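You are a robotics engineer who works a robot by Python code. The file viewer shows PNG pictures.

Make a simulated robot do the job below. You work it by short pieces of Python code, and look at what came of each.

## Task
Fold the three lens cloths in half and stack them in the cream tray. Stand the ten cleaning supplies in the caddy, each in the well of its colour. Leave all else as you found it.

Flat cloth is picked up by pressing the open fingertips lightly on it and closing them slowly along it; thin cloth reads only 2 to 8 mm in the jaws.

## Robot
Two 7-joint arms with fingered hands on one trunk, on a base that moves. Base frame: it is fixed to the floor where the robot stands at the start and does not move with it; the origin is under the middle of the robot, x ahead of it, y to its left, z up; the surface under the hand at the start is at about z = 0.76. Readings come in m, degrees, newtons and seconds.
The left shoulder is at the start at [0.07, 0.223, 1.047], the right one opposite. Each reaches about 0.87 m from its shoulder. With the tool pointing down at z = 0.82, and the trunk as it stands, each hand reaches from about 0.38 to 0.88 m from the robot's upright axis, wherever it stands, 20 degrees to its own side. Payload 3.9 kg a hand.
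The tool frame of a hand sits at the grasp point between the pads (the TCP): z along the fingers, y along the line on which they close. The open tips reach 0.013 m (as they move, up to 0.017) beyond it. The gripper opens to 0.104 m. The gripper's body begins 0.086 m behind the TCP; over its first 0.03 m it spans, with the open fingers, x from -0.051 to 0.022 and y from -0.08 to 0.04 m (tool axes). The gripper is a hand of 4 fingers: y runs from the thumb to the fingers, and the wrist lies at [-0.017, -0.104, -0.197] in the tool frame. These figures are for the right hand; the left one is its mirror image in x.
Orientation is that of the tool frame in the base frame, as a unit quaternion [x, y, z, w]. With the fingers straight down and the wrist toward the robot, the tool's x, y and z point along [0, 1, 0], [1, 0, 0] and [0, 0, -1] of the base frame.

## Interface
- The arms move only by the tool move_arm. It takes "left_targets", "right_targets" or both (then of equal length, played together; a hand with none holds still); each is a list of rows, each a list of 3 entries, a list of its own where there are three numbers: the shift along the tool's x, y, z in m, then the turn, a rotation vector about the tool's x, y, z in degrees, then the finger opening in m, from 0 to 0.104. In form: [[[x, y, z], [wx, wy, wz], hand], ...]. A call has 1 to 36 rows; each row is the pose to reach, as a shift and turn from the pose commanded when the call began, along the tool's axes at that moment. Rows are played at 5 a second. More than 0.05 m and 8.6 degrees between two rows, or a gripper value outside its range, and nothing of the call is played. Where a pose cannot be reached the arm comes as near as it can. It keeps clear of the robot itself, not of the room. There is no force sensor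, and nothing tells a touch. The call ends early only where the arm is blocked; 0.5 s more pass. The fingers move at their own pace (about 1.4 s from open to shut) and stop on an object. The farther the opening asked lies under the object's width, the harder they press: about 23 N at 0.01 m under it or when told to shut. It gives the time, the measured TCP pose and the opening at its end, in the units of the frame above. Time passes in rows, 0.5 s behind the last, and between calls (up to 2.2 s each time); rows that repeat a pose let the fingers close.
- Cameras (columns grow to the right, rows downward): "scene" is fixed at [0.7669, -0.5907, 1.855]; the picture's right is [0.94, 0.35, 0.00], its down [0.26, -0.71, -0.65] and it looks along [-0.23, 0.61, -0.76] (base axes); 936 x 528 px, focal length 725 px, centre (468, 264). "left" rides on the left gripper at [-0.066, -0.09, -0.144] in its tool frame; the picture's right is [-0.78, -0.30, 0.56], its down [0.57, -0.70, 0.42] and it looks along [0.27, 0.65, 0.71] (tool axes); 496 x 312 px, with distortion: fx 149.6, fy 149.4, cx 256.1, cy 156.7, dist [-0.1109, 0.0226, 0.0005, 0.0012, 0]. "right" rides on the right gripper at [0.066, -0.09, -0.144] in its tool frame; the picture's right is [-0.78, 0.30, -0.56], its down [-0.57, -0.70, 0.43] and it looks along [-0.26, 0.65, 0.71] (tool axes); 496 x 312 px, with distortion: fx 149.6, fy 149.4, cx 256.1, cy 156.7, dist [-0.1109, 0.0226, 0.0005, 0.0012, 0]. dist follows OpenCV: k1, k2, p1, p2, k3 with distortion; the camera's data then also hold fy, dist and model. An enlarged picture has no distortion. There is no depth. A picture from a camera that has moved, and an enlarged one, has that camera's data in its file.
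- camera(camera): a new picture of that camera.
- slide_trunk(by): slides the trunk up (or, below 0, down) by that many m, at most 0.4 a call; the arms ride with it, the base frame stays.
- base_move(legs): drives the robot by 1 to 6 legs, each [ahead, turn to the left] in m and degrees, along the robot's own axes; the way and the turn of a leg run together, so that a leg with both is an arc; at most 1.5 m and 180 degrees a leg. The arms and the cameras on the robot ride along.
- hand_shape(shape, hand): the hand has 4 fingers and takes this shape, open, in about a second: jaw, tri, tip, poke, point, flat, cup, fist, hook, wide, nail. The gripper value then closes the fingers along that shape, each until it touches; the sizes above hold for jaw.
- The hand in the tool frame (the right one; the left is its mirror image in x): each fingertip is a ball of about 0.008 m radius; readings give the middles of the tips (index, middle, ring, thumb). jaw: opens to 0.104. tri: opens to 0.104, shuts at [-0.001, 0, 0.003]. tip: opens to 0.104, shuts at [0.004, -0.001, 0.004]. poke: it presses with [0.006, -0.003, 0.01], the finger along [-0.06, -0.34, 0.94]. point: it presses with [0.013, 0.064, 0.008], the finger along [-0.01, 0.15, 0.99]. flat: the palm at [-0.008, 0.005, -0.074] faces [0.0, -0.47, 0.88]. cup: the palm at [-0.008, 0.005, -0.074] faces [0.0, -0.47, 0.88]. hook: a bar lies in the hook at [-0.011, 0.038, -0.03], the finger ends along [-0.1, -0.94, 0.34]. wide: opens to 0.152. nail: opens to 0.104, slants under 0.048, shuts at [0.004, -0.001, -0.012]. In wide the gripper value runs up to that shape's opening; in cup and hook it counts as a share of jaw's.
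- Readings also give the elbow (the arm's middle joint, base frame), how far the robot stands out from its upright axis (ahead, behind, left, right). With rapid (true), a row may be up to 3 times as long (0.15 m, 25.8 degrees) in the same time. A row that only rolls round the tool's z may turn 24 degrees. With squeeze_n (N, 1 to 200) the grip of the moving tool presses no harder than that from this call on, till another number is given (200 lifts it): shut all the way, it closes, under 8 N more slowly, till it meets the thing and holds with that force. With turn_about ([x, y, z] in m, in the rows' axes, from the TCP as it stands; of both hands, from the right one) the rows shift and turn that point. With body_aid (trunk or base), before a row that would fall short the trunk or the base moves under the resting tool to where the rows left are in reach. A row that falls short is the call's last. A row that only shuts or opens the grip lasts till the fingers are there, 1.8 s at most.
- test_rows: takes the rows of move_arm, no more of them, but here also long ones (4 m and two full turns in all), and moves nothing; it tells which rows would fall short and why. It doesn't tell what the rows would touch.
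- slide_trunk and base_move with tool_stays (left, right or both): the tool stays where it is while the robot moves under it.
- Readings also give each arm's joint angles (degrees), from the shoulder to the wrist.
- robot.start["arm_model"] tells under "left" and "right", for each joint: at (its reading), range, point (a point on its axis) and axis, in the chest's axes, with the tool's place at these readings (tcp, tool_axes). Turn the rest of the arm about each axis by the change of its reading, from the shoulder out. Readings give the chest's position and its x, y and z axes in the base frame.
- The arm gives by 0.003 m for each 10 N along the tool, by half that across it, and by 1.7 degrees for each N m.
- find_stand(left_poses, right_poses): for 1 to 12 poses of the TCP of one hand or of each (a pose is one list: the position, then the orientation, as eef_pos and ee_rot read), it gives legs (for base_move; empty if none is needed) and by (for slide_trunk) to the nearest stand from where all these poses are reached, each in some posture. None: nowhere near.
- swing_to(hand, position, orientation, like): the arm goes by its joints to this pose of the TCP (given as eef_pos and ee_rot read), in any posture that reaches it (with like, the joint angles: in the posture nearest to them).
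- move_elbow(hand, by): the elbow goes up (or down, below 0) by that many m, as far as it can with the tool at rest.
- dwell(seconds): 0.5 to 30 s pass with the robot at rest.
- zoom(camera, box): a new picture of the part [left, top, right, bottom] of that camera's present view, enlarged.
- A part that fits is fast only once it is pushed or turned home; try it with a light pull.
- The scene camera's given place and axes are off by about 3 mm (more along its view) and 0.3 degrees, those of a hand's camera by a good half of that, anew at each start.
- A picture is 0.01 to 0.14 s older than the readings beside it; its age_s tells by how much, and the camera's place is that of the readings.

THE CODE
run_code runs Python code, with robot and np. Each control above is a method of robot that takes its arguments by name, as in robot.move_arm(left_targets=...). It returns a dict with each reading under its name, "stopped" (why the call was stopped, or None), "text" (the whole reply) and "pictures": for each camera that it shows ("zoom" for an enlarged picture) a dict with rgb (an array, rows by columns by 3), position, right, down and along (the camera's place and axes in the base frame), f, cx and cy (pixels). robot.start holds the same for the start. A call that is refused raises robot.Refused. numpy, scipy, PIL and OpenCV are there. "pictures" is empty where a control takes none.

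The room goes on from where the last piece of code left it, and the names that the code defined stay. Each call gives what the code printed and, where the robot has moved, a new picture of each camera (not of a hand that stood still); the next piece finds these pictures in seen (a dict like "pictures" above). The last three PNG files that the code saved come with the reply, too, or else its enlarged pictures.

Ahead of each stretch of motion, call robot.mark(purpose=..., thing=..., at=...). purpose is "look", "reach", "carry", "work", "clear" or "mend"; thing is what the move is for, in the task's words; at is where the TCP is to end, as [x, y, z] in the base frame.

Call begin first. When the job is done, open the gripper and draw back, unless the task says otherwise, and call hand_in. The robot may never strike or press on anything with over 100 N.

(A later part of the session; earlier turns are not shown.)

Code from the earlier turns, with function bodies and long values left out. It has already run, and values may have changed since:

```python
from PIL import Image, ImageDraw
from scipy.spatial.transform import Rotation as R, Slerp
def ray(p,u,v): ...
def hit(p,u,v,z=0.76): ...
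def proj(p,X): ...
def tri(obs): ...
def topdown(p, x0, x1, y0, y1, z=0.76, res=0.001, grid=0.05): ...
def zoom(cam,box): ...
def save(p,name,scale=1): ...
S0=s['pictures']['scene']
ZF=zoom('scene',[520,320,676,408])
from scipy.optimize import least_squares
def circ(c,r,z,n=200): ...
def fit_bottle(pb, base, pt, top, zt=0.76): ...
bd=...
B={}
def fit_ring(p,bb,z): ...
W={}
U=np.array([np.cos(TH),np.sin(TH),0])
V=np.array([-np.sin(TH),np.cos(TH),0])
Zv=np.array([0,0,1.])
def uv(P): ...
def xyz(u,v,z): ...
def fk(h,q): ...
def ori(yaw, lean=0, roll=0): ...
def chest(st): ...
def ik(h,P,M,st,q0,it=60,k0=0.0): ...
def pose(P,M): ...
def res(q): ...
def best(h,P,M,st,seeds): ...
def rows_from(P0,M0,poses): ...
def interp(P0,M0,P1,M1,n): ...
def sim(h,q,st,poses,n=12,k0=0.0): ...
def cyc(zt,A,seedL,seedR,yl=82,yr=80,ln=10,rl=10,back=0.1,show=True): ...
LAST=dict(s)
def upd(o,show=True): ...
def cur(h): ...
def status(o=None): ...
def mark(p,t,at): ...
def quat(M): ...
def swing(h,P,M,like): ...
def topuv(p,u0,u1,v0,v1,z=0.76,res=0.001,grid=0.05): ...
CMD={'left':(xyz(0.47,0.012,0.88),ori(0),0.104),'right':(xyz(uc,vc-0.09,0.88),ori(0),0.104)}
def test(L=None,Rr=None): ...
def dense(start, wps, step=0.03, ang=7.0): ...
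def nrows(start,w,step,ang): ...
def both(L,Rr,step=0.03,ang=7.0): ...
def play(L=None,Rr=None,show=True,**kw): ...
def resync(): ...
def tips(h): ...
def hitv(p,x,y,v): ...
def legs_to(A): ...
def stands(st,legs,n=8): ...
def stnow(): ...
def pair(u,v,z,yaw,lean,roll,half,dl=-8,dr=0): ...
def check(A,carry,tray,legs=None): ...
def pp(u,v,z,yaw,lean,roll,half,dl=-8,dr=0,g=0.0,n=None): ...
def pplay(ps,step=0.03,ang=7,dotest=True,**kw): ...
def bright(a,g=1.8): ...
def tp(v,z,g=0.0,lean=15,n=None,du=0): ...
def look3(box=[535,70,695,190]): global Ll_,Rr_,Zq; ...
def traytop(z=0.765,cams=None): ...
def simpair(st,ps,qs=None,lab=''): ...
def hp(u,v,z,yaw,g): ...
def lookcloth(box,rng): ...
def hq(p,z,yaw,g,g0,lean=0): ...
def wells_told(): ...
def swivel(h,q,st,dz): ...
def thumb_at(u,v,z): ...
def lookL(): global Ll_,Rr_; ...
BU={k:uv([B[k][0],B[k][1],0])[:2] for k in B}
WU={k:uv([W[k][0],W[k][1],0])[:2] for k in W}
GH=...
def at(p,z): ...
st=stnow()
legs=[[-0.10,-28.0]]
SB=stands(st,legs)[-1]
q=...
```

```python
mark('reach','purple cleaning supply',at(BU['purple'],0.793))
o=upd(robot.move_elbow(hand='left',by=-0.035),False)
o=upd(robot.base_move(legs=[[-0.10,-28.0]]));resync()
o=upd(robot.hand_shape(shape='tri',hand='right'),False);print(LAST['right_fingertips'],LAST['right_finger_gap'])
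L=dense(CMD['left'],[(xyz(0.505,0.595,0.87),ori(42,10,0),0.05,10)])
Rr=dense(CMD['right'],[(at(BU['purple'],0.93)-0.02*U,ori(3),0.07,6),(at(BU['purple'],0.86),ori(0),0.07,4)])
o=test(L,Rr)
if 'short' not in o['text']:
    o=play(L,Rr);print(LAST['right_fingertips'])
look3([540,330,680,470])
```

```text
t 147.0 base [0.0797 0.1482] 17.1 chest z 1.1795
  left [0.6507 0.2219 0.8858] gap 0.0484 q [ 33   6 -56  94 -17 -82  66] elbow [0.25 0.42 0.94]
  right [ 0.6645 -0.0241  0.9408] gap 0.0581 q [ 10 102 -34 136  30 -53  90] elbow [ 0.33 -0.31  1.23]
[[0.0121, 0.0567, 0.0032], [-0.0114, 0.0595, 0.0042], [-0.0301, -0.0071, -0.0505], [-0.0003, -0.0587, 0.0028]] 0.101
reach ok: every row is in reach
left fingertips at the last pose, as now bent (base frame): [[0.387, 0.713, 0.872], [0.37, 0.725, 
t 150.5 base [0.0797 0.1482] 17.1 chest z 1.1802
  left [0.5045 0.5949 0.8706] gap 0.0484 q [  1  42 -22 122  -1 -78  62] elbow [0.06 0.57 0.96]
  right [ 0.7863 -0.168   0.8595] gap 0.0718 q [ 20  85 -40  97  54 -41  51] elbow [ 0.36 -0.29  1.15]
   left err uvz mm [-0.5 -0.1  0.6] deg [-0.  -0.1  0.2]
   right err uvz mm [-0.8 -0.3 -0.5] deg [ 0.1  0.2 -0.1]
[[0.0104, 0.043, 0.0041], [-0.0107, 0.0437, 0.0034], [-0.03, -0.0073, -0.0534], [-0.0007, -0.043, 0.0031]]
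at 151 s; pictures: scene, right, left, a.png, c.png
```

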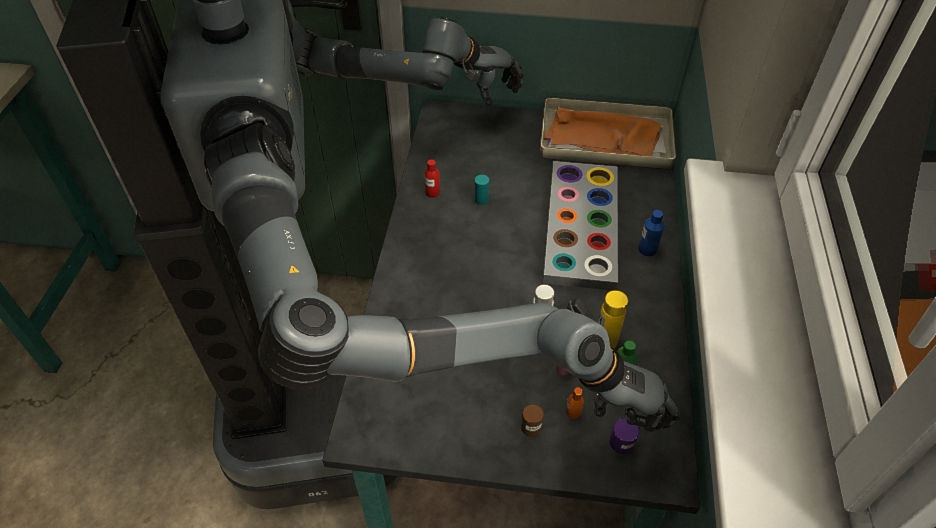

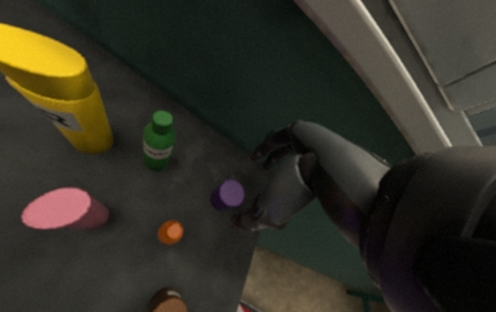

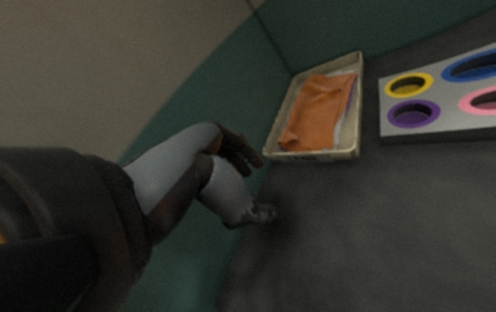

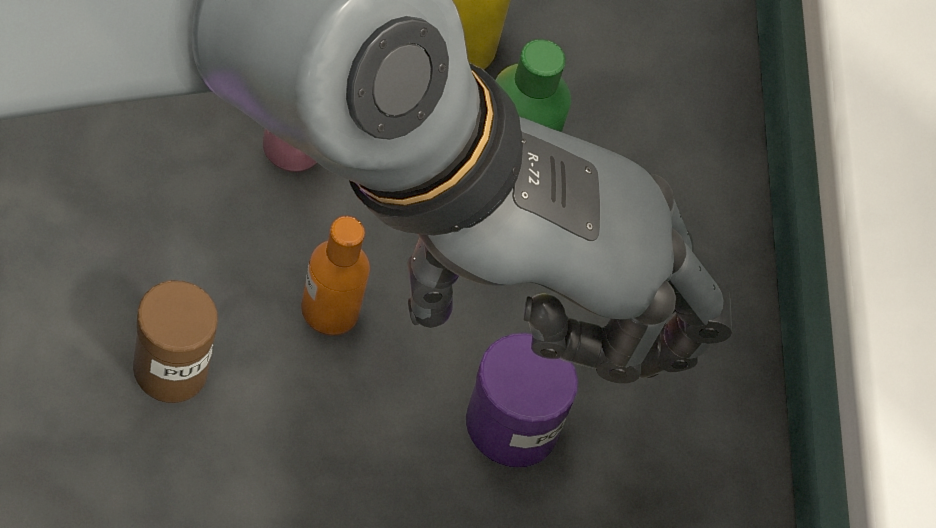

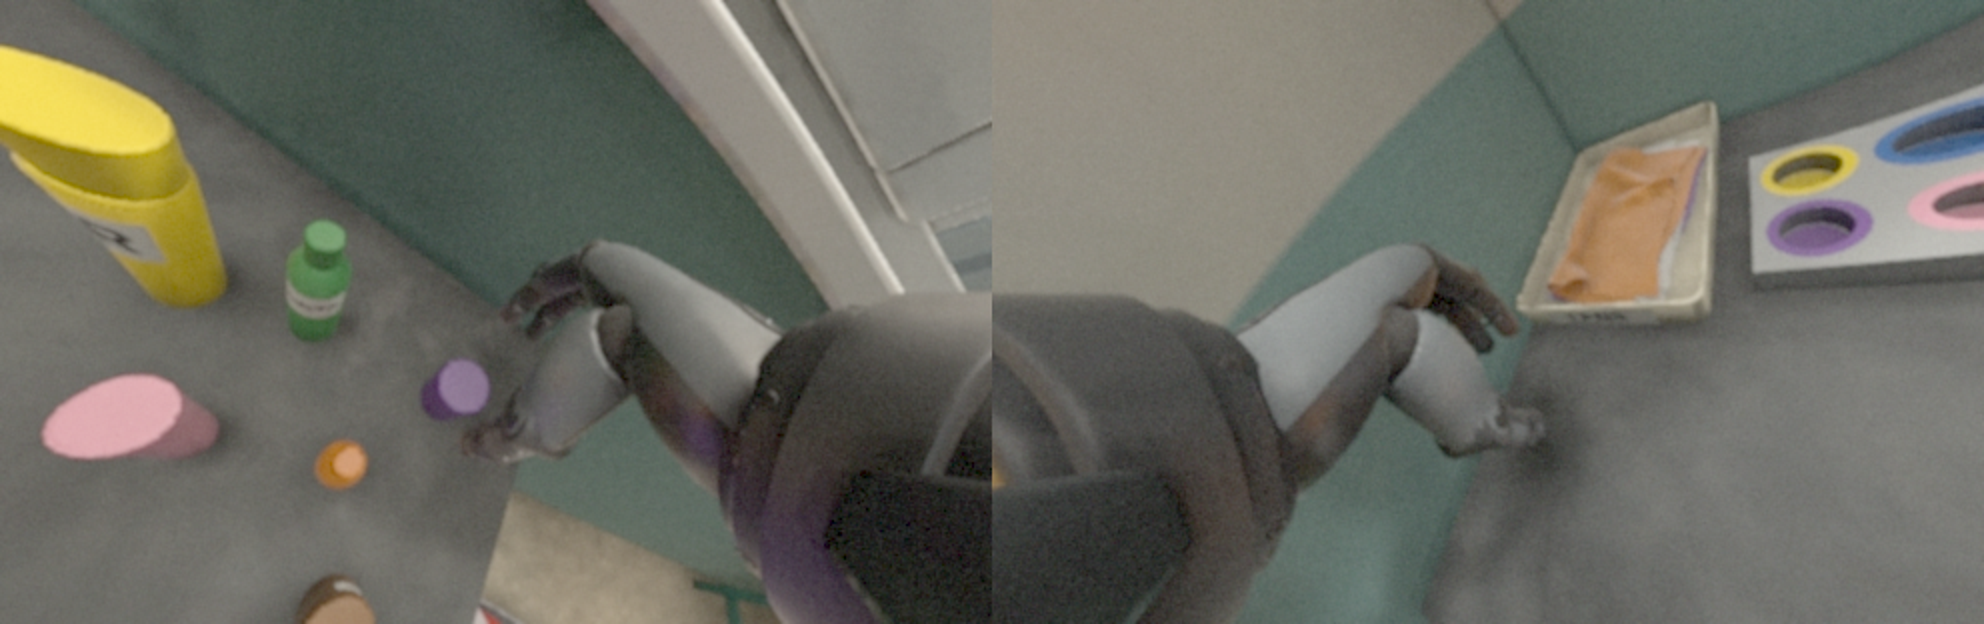

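```python
from scipy.ndimage import map_coordinates, gaussian_filter
# body radius, body top, cap start, cap radius, height
PROF={'white':(0.018,0.072,0.077,0.0163,0.0991),'yellow':(0.0209,0.096,0.101,0.0192,0.1235),'pink':(0.0139,0.062,0.066,0.0146,0.0764),'green':(0.0169,0.076,0.093,0.0096,0.1087),
'orange':(0.0129,0.042,0.054,0.0073,0.0675),'brown':(0.0164,0.034,0.038,0.017,0.0462),'purple':(0.0198,0.029,0.033,0.0206,0.0414),'red':(0.0155,0.057,0.072,0.0085,0.0889),'teal':(0.0145,0.047,0.051,0.0153,0.0605),'blue':(0.0189,0.071,0.087,0.0105,0.103)}
COL={'white':None,'yellow':(200,165,15),'pink':(180,85,105),'green':(25,95,35),'orange':(200,90,20),'brown':(110,65,35),'purple':(75,40,105),'red':(165,22,20),'teal':(25,110,105),'blue':(20,55,115)}
RO={'purple':0.0285,'yellow':0.0296,'pink':0.0227,'blue':0.0276,'orange':0.0214,'green':0.0255,'brown':0.0251,'red':0.024,'teal':0.0231,'white':0.0267}
WS={k:np.array([W[k][0],W[k][1],0.785]) for k in W};BS={k:np.array([B[k][0],B[k][1],0.76]) for k in B}
def bottle_pts(k,P,a,cam,top=True):
    r,hb,hc,rc,H=PROF[k];d=cam-P;hz=d@a;e1=d-hz*a;D=np.linalg.norm(e1);e1/=D;e2=np.cross(a,e1);X=[];N=[]
    def add(h,rr,th,na=0):
        n=np.cos(th)*e1+np.sin(th)*e2;X.append(P+h*a+rr*n);N.append((n,-np.sin(th)*e1+np.cos(th)*e2 if na else a))
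    for rr,h0,h1 in ((r,0.003,hb),(rc,hc+0.001,H-0.002)):
        if D>1.3*r:
            t=np.arccos(rr/D)
            for h in np.arange(h0,h1,0.0015):
                if rr<r-0.002 and (h-hb)*D/max(hz,1e-3)<np.sqrt(r*r-rr*rr): continue
                add(h,rr,t);add(h,rr,-t)
    if D>1.5*r:
        t=np.arccos(r/D)
        for th in np.linspace(-t*0.9,t*0.9,26): add(0.0008,r-0.0002,th,1)
    if top and (rc>r-0.002 or (H-hb)*D/max(hz,1e-3)>r):
        for th in np.linspace(np.pi*0.55,np.pi*1.45,20): add(H-0.0005,rc-0.0003,th,1)
    return np.array(X),np.array([n[0] for n in N]),np.array([n[1] for n in N])
def ring_pts(k,n=60):
    a=np.linspace(0,2*np.pi,n,endpoint=False);N=np.stack([np.cos(a),np.sin(a),0*a],1);return WS[k]+RO[k]*N,N,np.stack([-N[:,1],N[:,0],0*a],1)
def prep(p):
    if 'g' not in p: p['g']=gaussian_filter(np.sqrt(p['rgb']/255.+0.004),(1.2,1.2,0))
    return p['g']
def chroma(c): c=np.asarray(c,float);c=c/(c.sum(-1,keepdims=True)+1e-9);return c-1/3
def find_edges(p,X,N,T,col,rng):
    g=prep(p);x=proj(p,X);t=proj(p,X+1e-4*T)-x;t/=np.linalg.norm(t,axis=1,keepdims=True);n=np.stack([t[:,1],-t[:,0]],1)
    n*=np.sign(((proj(p,X+1e-4*N)-x)*n).sum(1))[:,None]
    mpp=((X-p['position'])@p['along'])/p['f'];Rp=max(3,int(rng/np.median(np.abs(mpp))));w_=3
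    sidx=np.arange(-Rp-2*w_,Rp+2*w_+1);Q=x[:,None]+sidx[None,:,None]*n[:,None]
    I=np.stack([map_coordinates(g[...,c],[Q[...,1]-0.5,Q[...,0]-0.5],order=1,mode='nearest') for c in range(3)],-1)
    ins=I[:,w_:-3*w_];out=I[:,3*w_:-w_];G=np.linalg.norm(I[:,2*w_+2:-2*w_+2]-I[:,2*w_-2:-2*w_-2],axis=-1);ss=sidx[2*w_:-2*w_]
    if col is not None:
        c0=chroma(np.sqrt(np.array(col)/255.));c0n=c0/np.linalg.norm(c0);ci=chroma(ins);co=chroma(out)
        mi=ci@c0n/np.linalg.norm(c0);mo=co@c0n/np.linalg.norm(c0);cs=ci@c0n/(np.linalg.norm(ci,axis=-1)+1e-9)
        G=G*(mi>0.45)*(cs>0.8)*np.clip((mi-mo)/0.35,0.15,1)
    else:
        G=G*(np.linalg.norm(chroma(ins),axis=-1)<0.03)*(ins.mean(-1)>out.mean(-1))
    Sg=G*np.exp(-0.5*(ss/(0.8*Rp))**2);j=np.clip(Sg.argmax(1),1,len(ss)-2);i=np.arange(len(X))
    y0,y1,y2=G[i,j-1],G[i,j],G[i,j+1];off=np.clip(0.5*(y0-y2)/np.minimum(y0-2*y1+y2,-1e-9),-0.5,0.5)
    tg=x+(ss[j]+off)[:,None]*n;h_,w2=g.shape[:2]
    ok=(y1>0.025)&(tg[:,0]>4)&(tg[:,0]<w2-4)&(tg[:,1]>4)&(tg[:,1]<h_-4)&(mpp>0)
    return X[ok],tg[ok],n[ok],mpp[ok]
def moved(p,x,piv):
    Rm=R.from_rotvec(x[3:6]).as_matrix();q=dict(p);q['position']=piv+Rm@(p['position']-piv)+x[:3]
    for k in ('right','down','along'): q[k]=Rm@p[k]
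    prep(p);q['g']=p['g'];return q
def zoom_on(cam,raw,X,pad=0.2,minw=None):
    w=proj(raw,X);h_,w_=raw['rgb'].shape[:2];lo,hi=w.min(0),w.max(0);c=(lo+hi)/2;hw=np.maximum((hi-lo)*(0.5+pad),np.array([w_,h_])/12.)
    box=[max(0,c[0]-hw[0]),max(0,c[1]-hw[1]),min(w_,c[0]+hw[0]),min(h_,c[1]+hw[1])]
    if box[2]-box[0]<20 or box[3]-box[1]<15: return None
    return zoom(cam,box)
def bbox(k,P,a=Zv):
    r=PROF[k][0]+0.004;return np.vstack([circ(P,r,P[2],12),circ(P+a*PROF[k][4],r,(P+a*PROF[k][4])[2],12)])
def overlay(p,Xs,E=None,g=1.6,sc=1):
    im=Image.fromarray(bright(p['rgb'],g));im=im.resize((int(im.width*sc),int(im.height*sc)),Image.BICUBIC);d=ImageDraw.Draw(im)
    for X in Xs:
        for x,y in proj(p,X)*sc: d.ellipse([x-1,y-1,x+1,y+1],fill=(0,255,0))
    return np.array(im)
def tile(ims,name,H=420):
    ims=[np.array(Image.fromarray(i).resize((int(i.shape[1]*H/i.shape[0]),H),Image.BICUBIC)) for i in ims]
    rows=[ims[i:i+3] for i in range(0,len(ims),3)];Wd=max(sum(i.shape[1] for i in r) for r in rows)
    Image.fromarray(np.vstack([np.pad(np.hstack(r),((0,0),(0,Wd-sum(i.shape[1] for i in r)),(0,0))) for r in rows])).save(name)
def fit_cam(items,x0,piv,rot=0.004,zprior=None,rngs=(0.007,0.004,0.002,0.001)):
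    # items: (pic, fn(campos)->X,N,T, colour); x moves the told camera into the scene frame
    x=np.array(x0,float)
    for rng in rngs:
        D=[]
        for p,fn,col in items:
            q=moved(p,x,piv);D.append((p,)+find_edges(q,*fn(q['position']),col,rng))
        def res(y):
            r=[((proj(moved(p,y,piv),X)-tg)*n).sum(1)*m/0.0003 for p,X,tg,n,m in D if len(X)]
            return np.concatenate(r+[y[3:]/rot*1.5,(y[:3]-x0[:3])/np.array([0.01,0.01,zprior or 0.01])*1.5])
        o=least_squares(res,x,loss='cauchy',f_scale=max(1,rng/0.0015),x_scale=0.001);x=o.x
    r=o.fun[:-6]*0.3;return x,[len(d[1]) for d in D],np.median(np.abs(r))
SOFF=np.array(xyz(0.008,0.005,0.0))   # scene - told
def locate(ks,name='f.png'):
    raw=robot.camera(camera='right')['pictures']['right'];items=[]
    for k in ks:
        z_=zoom_on('right',raw,bbox(k,BS[k]-SOFF))
        if z_ is not None: items.append((z_,(lambda c,k=k:bottle_pts(k,BS[k],Zv,c)),COL[k]))
    piv=BS[ks[0]]-SOFF;x,n,e=fit_cam(items,np.r_[SOFF,0,0,0],piv,rot=0.002)
    print('scene-told uvz mm',(uv(x[:3])*1000).round(1),'rot',np.degrees(x[3:]).round(2),'n',n,'err mm',round(e,2))
    tile([overlay(moved(p,x,piv),[fn(moved(p,x,piv)['position'])[0]]) for p,fn,c in items],name,312)
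    return x[:3]
off=locate(['purple','green','orange','yellow','pink'])
```

```text
scene-told uvz mm [3.5 0.  1.1] rot [ 0.06 -0.23 -0.42] n [61, 84, 73, 175, 136] err mm 0.17
at 151 s; pictures: f.png
```

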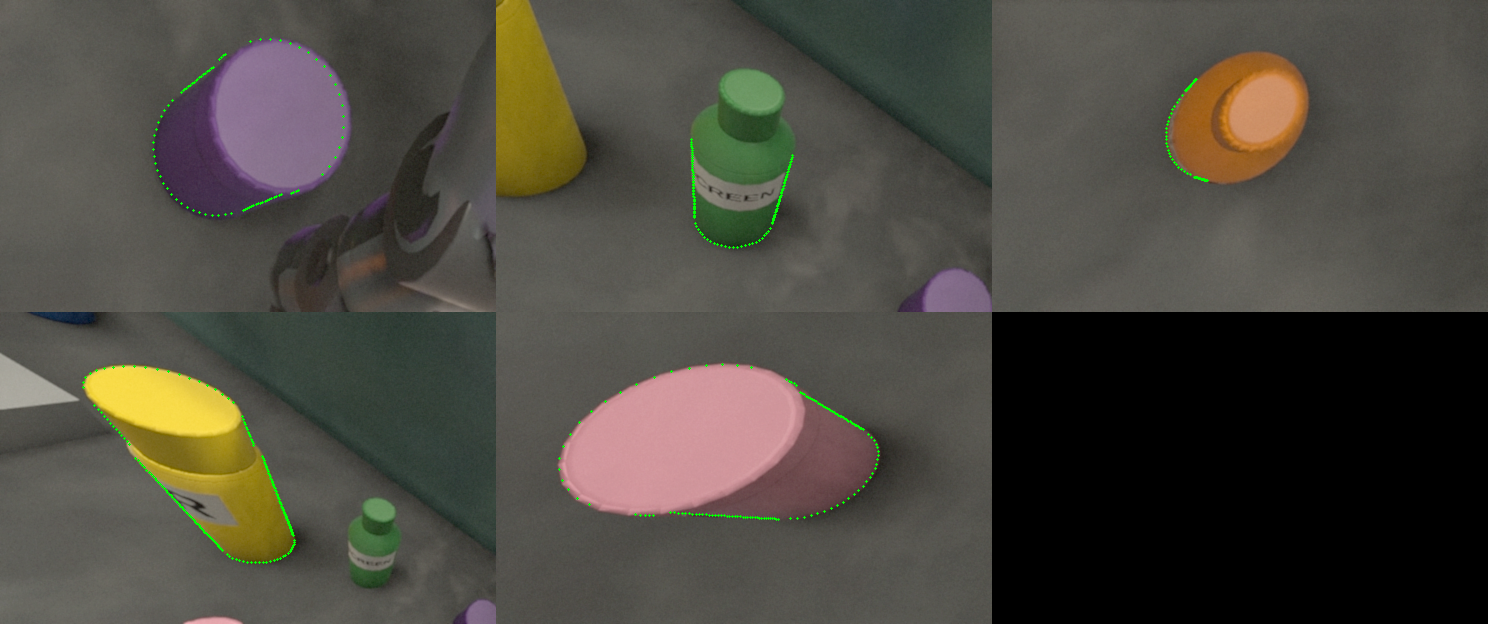

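```python
for k,v in bd.items():
    p=v[0] if k!='green' else ZF;P=BS[k].copy()
    for rng in (0.003,0.0015,0.001):
        X,N,T=bottle_pts(k,P,Zv,p['position']);X,tg,n,m=find_edges(p,X,N,T,COL[k],rng);istop=X[:,2]>0.76+PROF[k][4]-0.001
        o=least_squares(lambda y:((proj(p,X+np.array([y[0],y[1],0])+np.outer(istop,[0,0,y[2]]))-tg)*n).sum(1)*m/0.0002,[0,0,0],loss='cauchy',x_scale=0.001)
        P[:2]+=o.x[:2];PROF[k]=PROF[k][:4]+(PROF[k][4]+o.x[2],)
    print(k,(uv(P-BS[k])*1000).round(1),round(PROF[k][4],4),len(X),istop.sum());BS[k]=P
def measured_bias(): return cur('right')[0]-CMD['right'][0]
def grip(k,off,h,yaw,open_,sq=8):
    P=BS[k]-off+Zv*h-measured_bias();M=ori(yaw);P=P-M@np.array([-0.0005,0.0005,0])
    mark('reach',k+' cleaning supply',P)
    n=max(2,int(np.ceil((CMD['right'][0][2]-P[2])/0.022)))
    rows=dense(CMD['right'],[(P+Zv*(CMD['right'][0][2]-P[2])*(1-1/n),M,open_,1),(P,M,open_,n-1)])+[(P,M,0.0)]
    o=play(None,rows,squeeze_n=sq);print(LAST['right_fingertips']);G['h']=cur('right')[0][2]-(0.76-off[2]);G['P0']=BS[k]-off;G['pose']=cur('right')
    P1,M1=cur('right');G['b']=M1.T@(G['P0']-P1);G['a']=M1.T@Zv;G['k']=k
G={}
off=locate(['purple','green','orange','yellow','pink'])
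grip('purple',off,0.037,0,0.058)
Zq=zoom('scene',[580,390,680,465]);zr2=zoom('right',[200,140,320,250]);tile([bright(Zq['rgb'],1.6),bright(zr2['rgb'],1.8)],'f.png',528)
```

```text
white [0.2 0.2 0. ] 0.0993 163 20
yellow [-0.1 -0.3  0. ] 0.124 179 20
pink [-0.2 -0.3  0. ] 0.0772 138 20
green [-0.  -0.5  0. ] 0.1095 138 20
orange [-0.2 -0.9  0. ] 0.0695 101 20
brown [-0.2 -1.2  0. ] 0.0494 83 12
purple [-0.6 -2.1  0. ] 0.0457 86 20
red [-0.2 -0.4  0. ] 0.0894 126 20
teal [ 0.1 -0.7  0. ] 0.0612 90 20
blue [-0.4 -1.5  0. ] 0.1049 131 20
scene-told uvz mm [ 3.1 -0.9  3.1] rot [-0.24 -0.26 -0.46] n [92, 84, 76, 177, 138] err mm 0.15
t 153.4 base [0.0797 0.1482] 17.1 chest z 1.1802
  left [0.5047 0.5948 0.8704] gap 0.0484 q [  1  42 -22 122  -1 -79  62] elbow [0.06 0.57 0.96]
  right [ 0.7911 -0.163   0.7941] gap 0.0328 q [ 20  76 -43  89  46 -37  52] elbow [ 0.37 -0.28  1.11]
   right err uvz mm [-0.6  0.2 -0.3] deg [ 0.1  0.2 -0.1]
[[0.009, 0.0227, 0.005], [-0.0114, 0.0232, 0.0041], [-0.03, -0.0077, -0.0597], [-0.0001, -0.0279, 0.0034]]
at 153 s; pictures: scene, right, f.png
```

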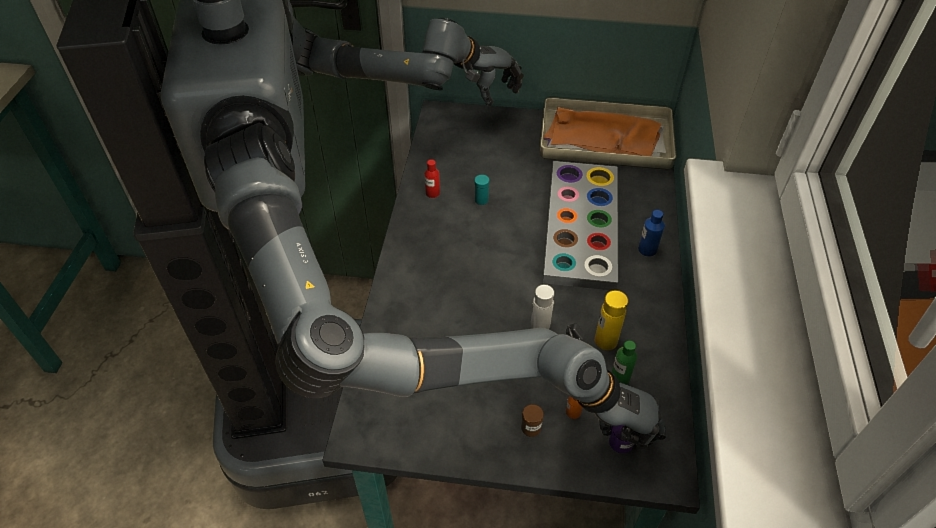

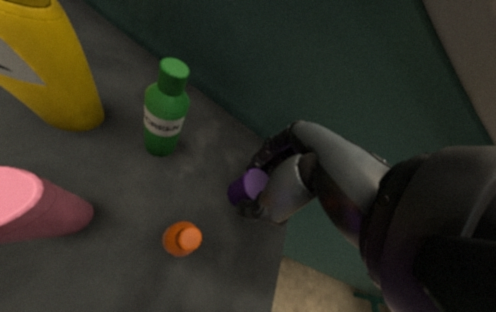

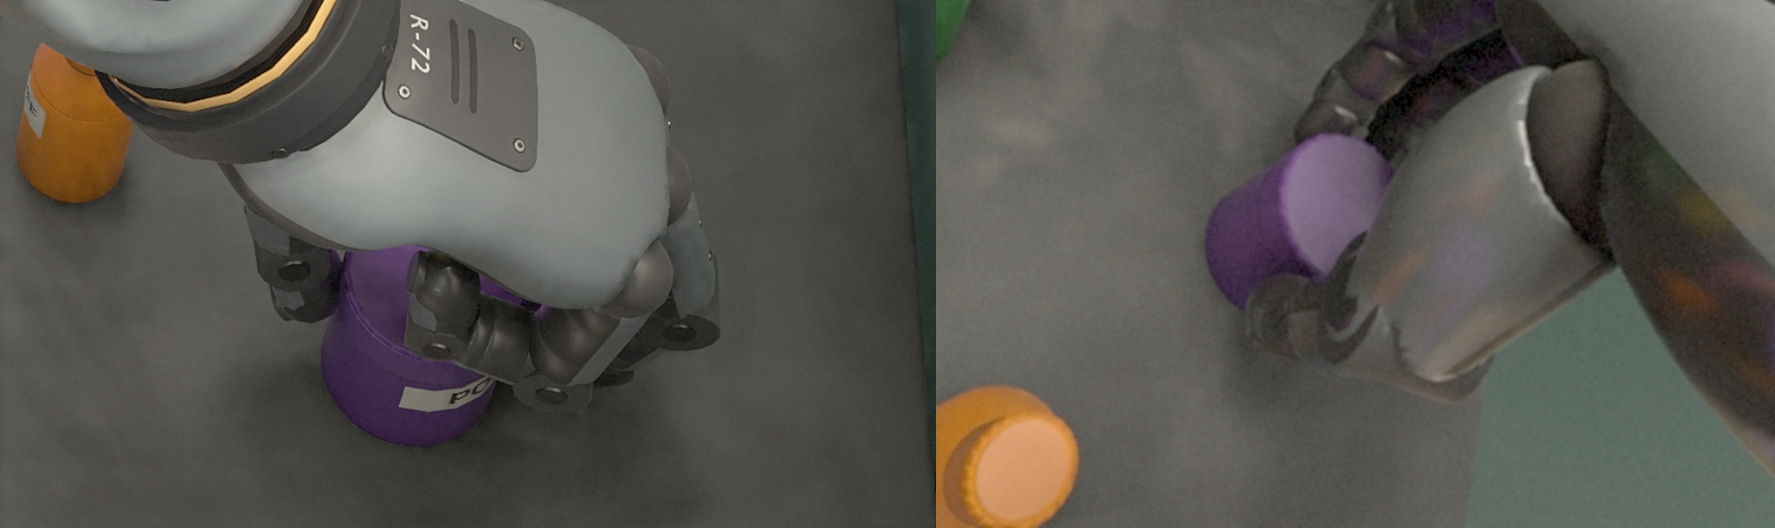

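```python
def fit_bot(k,P,a,pics,rngs=(0.005,0.003,0.0015,0.001),zs=0.002,ts=0.08,hmin=None):
    P0=P.copy();a0=a.copy()
    for rng in rngs:
        D=[]
        for p in pics:
            X,N,T=bottle_pts(k,P,a,p['position'])
            if hmin is not None: m_=X[:,2]>hmin;X,N,T=X[m_],N[m_],T[m_]
            D.append((p,)+find_edges(p,X,N,T,COL[k],rng))
        def res(y):
            Rm=R.from_rotvec([y[3],y[4],0]).as_matrix()
            r=[((proj(p,(X-P)@Rm.T+P+y[:3])-tg)*n).sum(1)*m/0.0003 for p,X,tg,n,m in D if len(X)]
            return np.concatenate(r+[(P+y[:3]-P0)/np.array([0.01,0.01,zs])*1.5,(Rm@a-a0)[:2]/ts*1.5])
        o=least_squares(res,np.zeros(5),loss='cauchy',f_scale=max(1,rng/0.0015),x_scale=[.001,.001,.001,.02,.02]);y=o.x
        P=P+y[:3];a=R.from_rotvec([y[3],y[4],0]).apply(a)
    return P,a,[len(d[1]) for d in D],np.median(np.abs(o.fun[:-5]))*0.3
def reg_bottles(ks,piv,x0):
    raw=robot.camera(camera='right')['pictures']['right'];items=[]
    for k in ks:
        z_=zoom_on('right',raw,bbox(k,BS[k]-x0[:3]))
        if z_ is not None: items.append((z_,(lambda c,k=k:bottle_pts(k,BS[k],Zv,c)),COL[k]))
    x,n,e=fit_cam(items,x0,piv,rot=0.004);print('reg',(uv(x[:3])*1000).round(1),np.degrees(x[3:]).round(2),n,round(e,2));return raw,x
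piv=G['P0'];raw,x=reg_bottles(['green','orange','yellow','pink'],piv,np.r_[off,0,0,0])
k='purple';ph=moved(zoom_on('right',raw,bbox(k,G['P0'])),x,piv);ps_=zoom_on('scene',S0,bbox(k,BS[k]))
P,a,n,e=fit_bot(k,BS[k].copy(),Zv.copy(),[ph,ps_]);print((uv(P-BS[k])*1000).round(1),np.degrees(uv(a)[:2]).round(1),n,e)
tile([overlay(p,[bottle_pts(k,P,a,p['position'])[0]],g=2) for p in (ph,ps_)],'f.png',528)
```

```text
reg [ 3.2 -0.7  2.2] [-0.09 -0.21 -0.41] [111, 71, 112, 107] 0.19
[-0.7  1.2 -0.7] [ 0.2 -1.9] [54, 52] 0.13207488625193795
at 153 s; pictures: f.png
```

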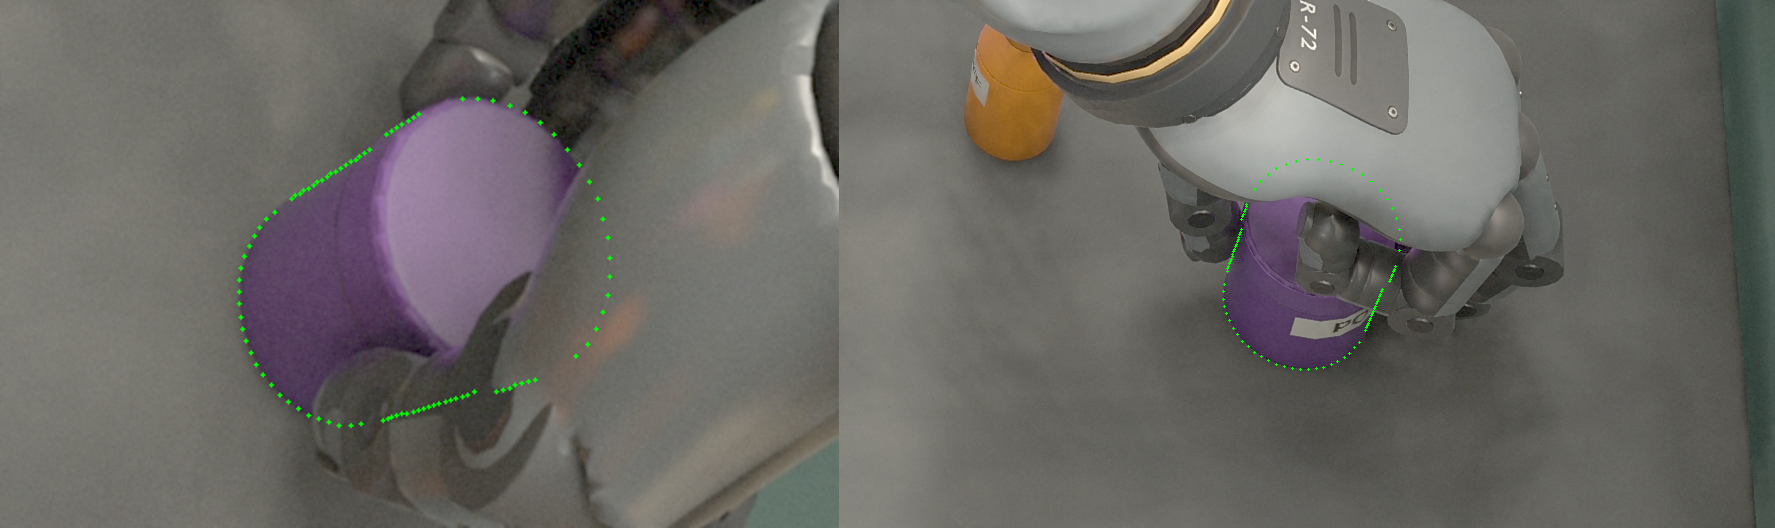

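```python
print(G); print(PROF); print(RO); print(COL); print(off)
status()
```

```text
{'h': np.float64(0.03722049885016576), 'P0': array([0.80815691, 0.01540939, 0.7568795 ]), 'pose': (array([0.8076, 0.0163, 0.7941]), array([[-0.22346765,  0.97470632, -0.00312907],
       [ 0.97470632,  0.22347565,  0.00249286],
       [ 0.00312907, -0.00249286, -0.999992  ]])), 'b': array([-0.00110901,  0.00043658,  0.03721624]), 'a': array([ 0.00312907, -0.00249286, -0.999992  ]), 'k': 'purple'}
{'white': (0.018, 0.072, 0.077, 0.0163, np.float64(0.09927311134014746)), 'yellow': (0.0209, 0.096, 0.101, 0.0192, np.float64(0.12400188727985637)), 'pink': (0.0139, 0.062, 0.066, 0.0146, np.float64(0.0771671810045158)), 'green': (0.0169, 0.076, 0.093, 0.0096, np.float64(0.10947200330023861)), 'orange': (0.0129, 0.042, 0.054, 0.0073, np.float64(0.06951076191193276)), 'brown': (0.0164, 0.034, 0.038, 0.017, np.float64(0.04943219202911647)), 'purple': (0.0198, 0.029, 0.033, 0.0206, np.float64(0.04574000499004214)), 'red': (0.0155, 0.057, 0.072, 0.0085, np.float64(0.08937082962222558)), 'teal': (0.0145, 0.047, 0.051, 0.0153, np.float64(0.06124313958129862)), 'blue': (0.0189, 0.071, 0.087, 0.0105, np.float64(0.10487854560949446))}
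{'purple': 0.0285, 'yellow': 0.0296, 'pink': 0.0227, 'blue': 0.0276, 'orange': 0.0214, 'green': 0.0255, 'brown': 0.0251, 'red': 0.024, 'teal': 0.0231, 'white': 0.0267}
{'white': None, 'yellow': (200, 165, 15), 'pink': (180, 85, 105), 'green': (25, 95, 35), 'orange': (200, 90, 20), 'brown': (110, 65, 35), 'purple': (75, 40, 105), 'red': (165, 22, 20), 'teal': (25, 110, 105), 'blue': (20, 55, 115)}
[ 0.00317992 -0.00015917  0.0031205 ]
t 153.4 base [0.0797 0.1482] 17.1 chest z 1.1802
  left [0.5047 0.5948 0.8704] gap 0.0484 q [  1  42 -22 122  -1 -79  62] elbow [0.06 0.57 0.96]
  right [ 0.7911 -0.163   0.7941] gap 0.0328 q [ 20  76 -43  89  46 -37  52] elbow [ 0.37 -0.28  1.11]
at 153 s; pictures: none, as the robot has not moved
```

```python
sc=robot.camera(camera='scene')['pictures']['scene'];rr=robot.camera(camera='right')['pictures']['right']
from PIL import Image
Image.fromarray(sc['rgb']).save('a.png');Image.fromarray(rr['rgb']).resize((992,624)).save('b.png')
```

```text
at 153 s; pictures: a.png, b.png
```

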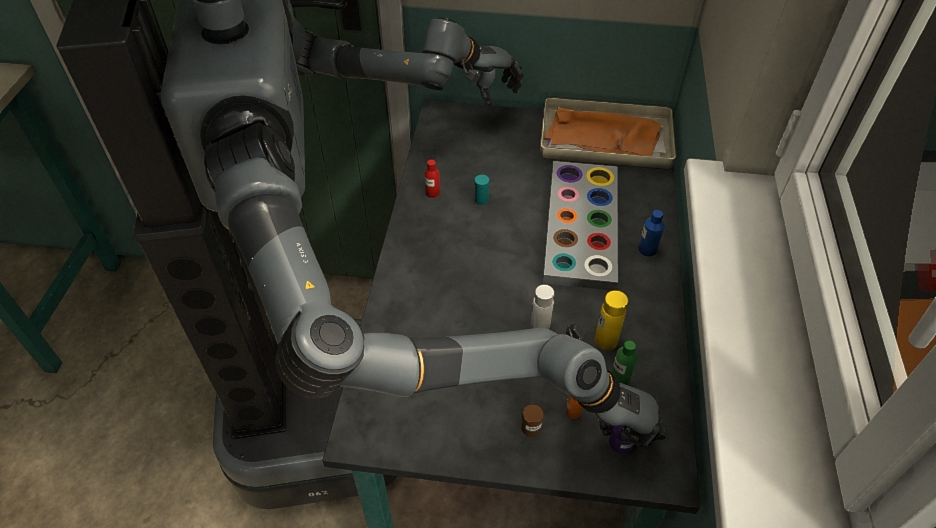

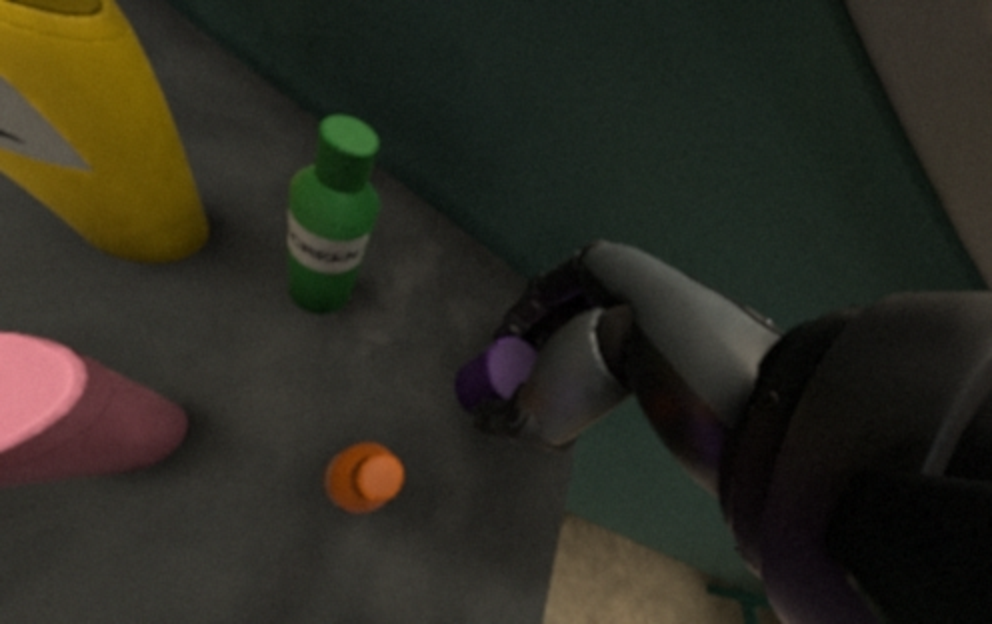

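```python
print(LAST['right_fingertips'])
COFF=np.array([SOFF[0],SOFF[1],0.002])
def tcp_for(k,M,dz,coff):  # TCP (told) that puts the held foot dz above the caddy top over its well
    return WS[k]-coff+Zv*dz-M@G['b']
M=ori(10);Pg=tcp_for('purple',M,0.010,COFF);print(uv(Pg))
wps=[(xyz(0.789,-0.163,0.812),ori(0),0.0,1),(xyz(0.78,-0.16,0.85),ori(0),0.0,1),(xyz(0.758,-0.145,0.89),ori(0),0.0,1),(xyz(0.735,-0.115,0.92),ori(1),0.0,1),(xyz(0.715,-0.075,0.935),ori(2),0.0,1),
     (xyz(0.695,0.10,0.935),ori(5),0.0,4),(xyz(0.68,0.33,0.885),ori(9),0.0,5),(Pg-V*0.03+Zv*0.025,M,0.0,2),(Pg-V*0.006+Zv*0.008,M,0.0,1),(Pg,M,0.0,1)]
rows=dense(CMD['right'],wps);print(len(rows),max(np.linalg.norm(a[0]-b[0]) for a,b in zip([CMD['right']]+rows,rows)))
o=test(None,rows)
```

```text
[[0.009, 0.0227, 0.005], [-0.0114, 0.0232, 0.0041], [-0.03, -0.0077, -0.0597], [-0.0001, -0.0279, 0.0034]]
[0.6736 0.447  0.8302]
18 0.04825971404805471
reach ok: every row is in reach
right fingertips at the last pose, as now bent (base frame): [[0.575, 0.602, 0.827], [0.583, 0.584
at 153 s; pictures: scene
```

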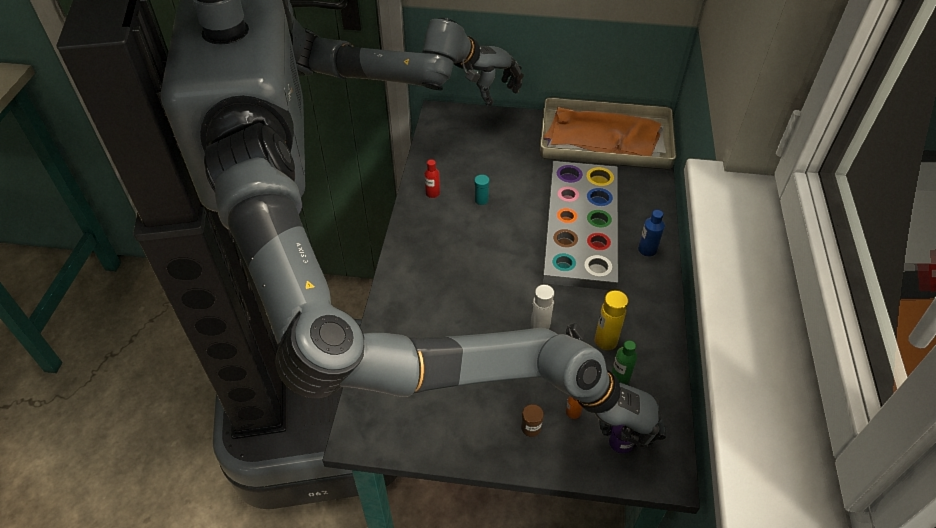

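```python
mark('carry','purple cleaning supply',Pg)
o=play(None,rows,squeeze_n=8);print(LAST['right_fingertips'])
Zq=zoom('scene',[510,110,660,230]);save(bright(Zq['rgb'],1.4),'a.png')
```

```text
t 157.4 base [0.0797 0.1482] 17.1 chest z 1.1801
  left [0.5047 0.5948 0.8704] gap 0.0484 q [  1  42 -22 122  -1 -79  62] elbow [0.06 0.57 0.96]
  right [0.6722 0.4472 0.8306] gap 0.0328 q [ 64   6 -72  62  26 -72  82] elbow [0.46 0.08 1.06]
   right err uvz mm [-1.4  0.2  0.4] deg [ 0.1  0.1 -0. ]
[[0.0087, 0.0218, 0.0045], [-0.0114, 0.0232, 0.0041], [-0.0298, -0.0048, -0.0645], [-0.0001, -0.0279, 0.0034]]
at 157 s; pictures: scene, right, a.png
```

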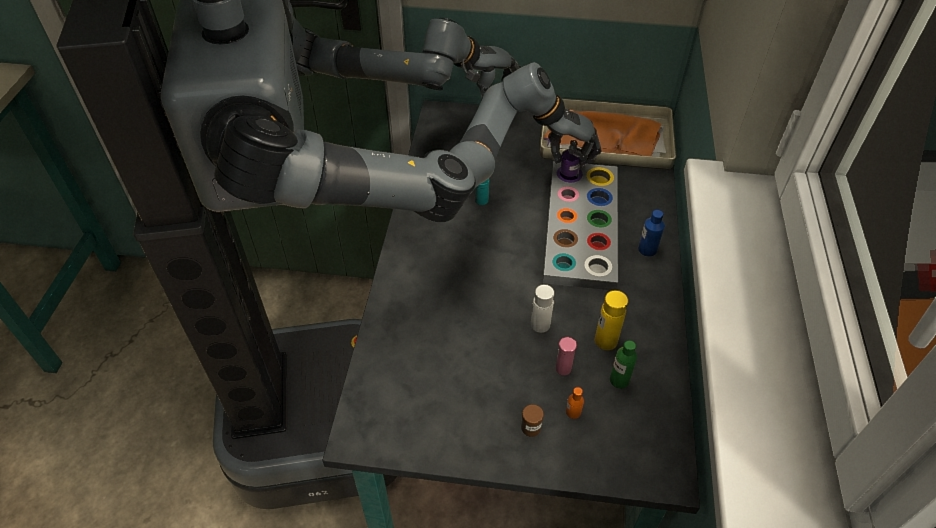

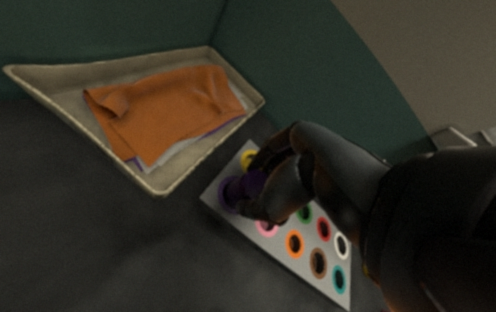

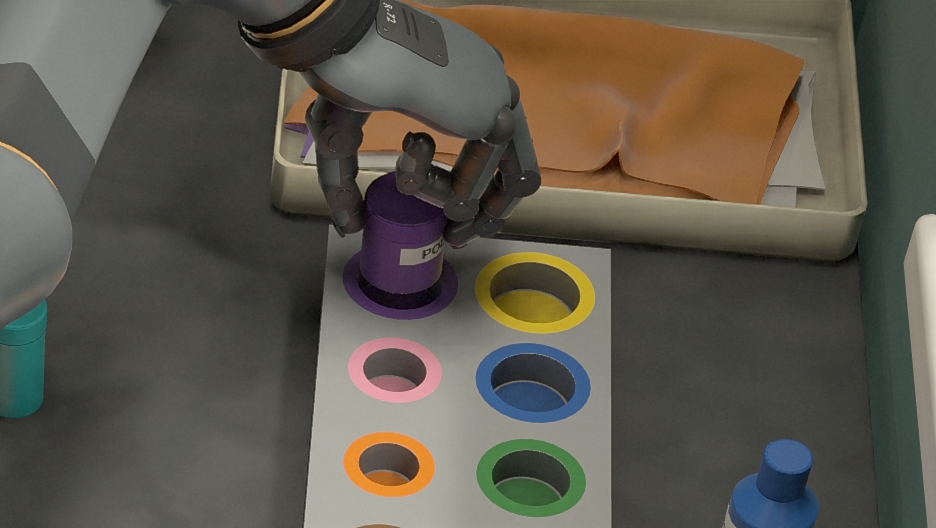

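```python
def reg_rings(ks,piv,x0,rot=0.004):
    raw=robot.camera(camera='right')['pictures']['right'];items=[]
    for k in ks:
        z_=zoom_on('right',raw,circ(WS[k]-x0[:3],RO[k]+0.006,WS[k][2]-x0[2],12))
        if z_ is not None: items.append((z_,(lambda c,k=k:ring_pts(k)),COL[k]))
    x,n,e=fit_cam(items,x0,piv,rot=rot);print('reg',(uv(x[:3])*1000).round(1),np.degrees(x[3:]).round(2),n,round(e,2))
    return raw,x,items
def hover_fit(k,ks,x0,name='f.png'):
    P1,M1=cur('right');piv=WS[k]-x0[:3]
    raw,x,items=reg_rings(ks,piv,x0)
    Pf=P1+M1@G['b']+x[:3];a=M1@G['a']
    zh=zoom_on('right',raw,np.vstack([bbox(k,Pf-x[:3],a),circ(WS[k]-x[:3],RO[k],WS[k][2]-x[2],12)]),pad=0.1);zh=moved(zh,x,piv)
    sc=robot.camera(camera='scene')['pictures']['scene'];zs=zoom_on('scene',sc,np.vstack([bbox(k,Pf,a),circ(WS[k],RO[k],WS[k][2],12)]),pad=0.1)
    P,a2,n,e=fit_bot(k,Pf,a,[zh,zs])
    print('foot - expected mm',(uv(P-Pf)*1000).round(1),'foot - well',(uv(P-WS[k])*1000).round(1),'tilt uv deg',np.degrees(uv(a2)[:2]).round(1),n,round(e,2))
    tile([overlay(p,[bottle_pts(k,P,a2,p['position'])[0],ring_pts(k)[0]],g=2.2 if p is zh else 1.6) for p in (zh,zs)]+[overlay(moved(p,x,piv),[fn(0)[0]]) for p,fn,c in items[:4]],name,400)
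    return P,a2,x
Pb,ab,xc=hover_fit('purple',['purple','orange','brown','pink','teal','red','yellow'],np.r_[COFF,0,0,0])
```

```text
reg [8.1 2.8 1.6] [-0.21 -0.25 -0.57] [25, 60, 60, 27, 60, 60, 23] 0.08
foot - expected mm [ 0.5 -0.5 -0. ] foot - well [-0.8 -2.4 10. ] tilt uv deg [-1.3  0.1] [17, 54] 0.14
at 157 s; pictures: f.png
```

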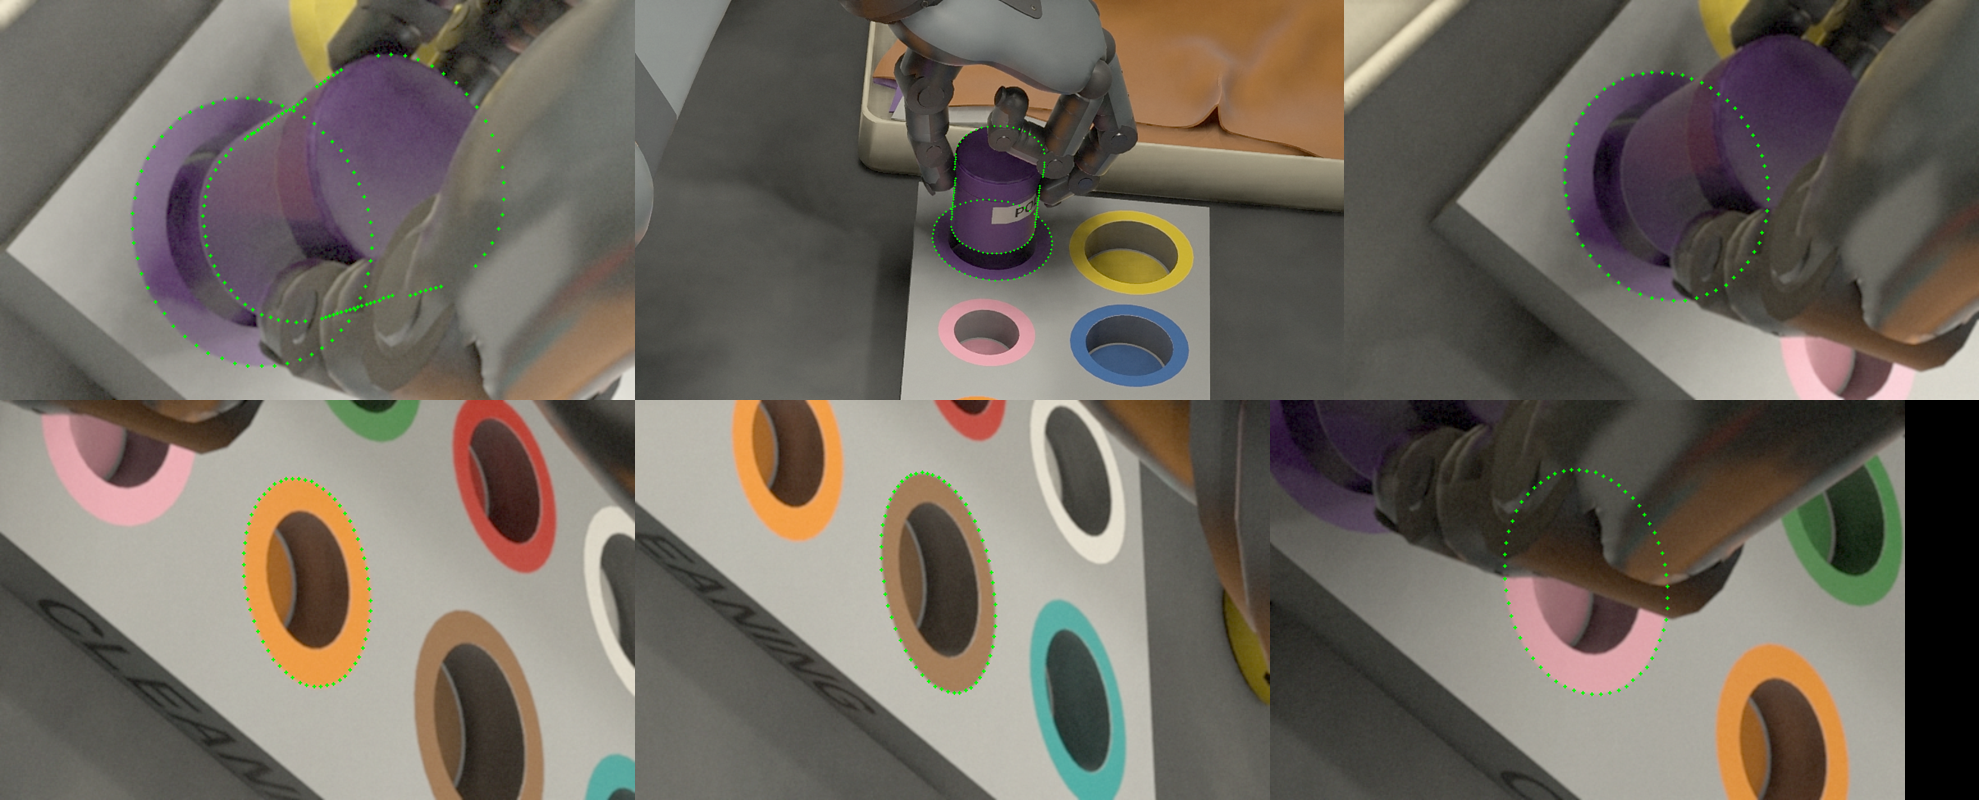

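```python
def insert(k,Pb,ab,depth=0.020,fixtilt=True):
    Pc,Mc,_=CMD['right'];d=WS[k]-Pb;dz=-d[2];d[2]=0
    Rm=np.eye(3)
    if fixtilt:
        w=np.cross(ab,Zv);Rm=R.from_rotvec(w).as_matrix()
    M=Rm@Mc;P=Pc+Mc@G['b']-M@G['b']+d
    Pe=P-Zv*(dz+depth);mark('carry',k+' cleaning supply',Pe)
    rows=[(P-Zv*max(0,dz-0.005),M,0.0),(P-Zv*(dz-0.001),M,0.0),(P-Zv*(dz+0.005),M,0.0),(P-Zv*(dz+0.013),M,0.0),(Pe,M,0.0)]
    o=play(None,rows);print(LAST['right_fingertips'])
    sc=robot.camera(camera='scene')['pictures']['scene'];Pf=WS[k]-Zv*0.021
    zs=zoom_on('scene',sc,np.vstack([bbox(k,Pf),circ(WS[k],RO[k],WS[k][2],12)]),pad=0.15)
    P2,a2,n,e=fit_bot(k,Pf,Zv,[zs],hmin=0.79,zs=0.01);print('foot - well mm',(uv(P2-WS[k])*1000).round(1),np.degrees(uv(a2)[:2]).round(1),n,round(e,2))
    Image.fromarray(overlay(zs,[bottle_pts(k,Pf,Zv,zs['position'])[0]])).save('a.png')
insert('purple',Pb,ab,fixtilt=False)
```

```text
t 158.7 base [0.0797 0.1482] 17.1 chest z 1.1802
  left [0.5046 0.5948 0.8705] gap 0.0484 q [  1  42 -22 122  -1 -79  62] elbow [0.06 0.57 0.96]
  right [0.6746 0.4495 0.8023] gap 0.0328 q [ 63   3 -74  56  25 -68  83] elbow [0.45 0.09 1.05]
   right err uvz mm [0.2 0.1 2.1] deg [-0.2  0.3 -0. ]
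[[0.0087, 0.0218, 0.0045], [-0.0114, 0.0232, 0.0041], [-0.0298, -0.0048, -0.0645], [-0.0001, -0.0279, 0.0034]]
numpy/_core/fromnumeric.py:3860: RuntimeWarning: Mean of empty slice.
  return _methods._mean(a, axis=axis, dtype=dtype,
numpy/_core/_methods.py:144: RuntimeWarning: invalid value encountered in scalar divide
  ret = ret.dtype.type(ret / rcount)
Traceback (most recent call last):
  File "code89", line 14, in <module>
    insert('purple',Pb,ab,fixtilt=False)
    ~~~~~~^^^^^^^^^^^^^^^^^^^^^^^^^^^^^^
  File "code89", line 12, in insert
    P2,a2,n,e=fit_bot(k,Pf,Zv,[zs],hmin=0.79,zs=0.01);print('foot - well mm',(uv(P2-WS[k])*1000).round(1),np.degrees(uv(a2)[:2]).round(1),n,round(e,2))
              ~~~~~~~^^^^^^^^^^^^^^^^^^^^^^^^^^^^^^^^
  File "code83", line 9, in fit_bot
    D.append((p,)+find_edges(p,X,N,T,COL[k],rng))
                  ~~~~~~~~~~^^^^^^^^^^^^^^^^^^^^
  File "code81", line 34, in find_edges
    mpp=((X-p['position'])@p['along'])/p['f'];Rp=max(3,int(rng/np.median(np.abs(mpp))));w_=3
                                                       ~~~^^^^^^^^^^^^^^^^^^^^^^^^^^^^
ValueError: cannot convert float NaN to integer
at 159 s; pictures: scene, right, 312_zoom.png
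```

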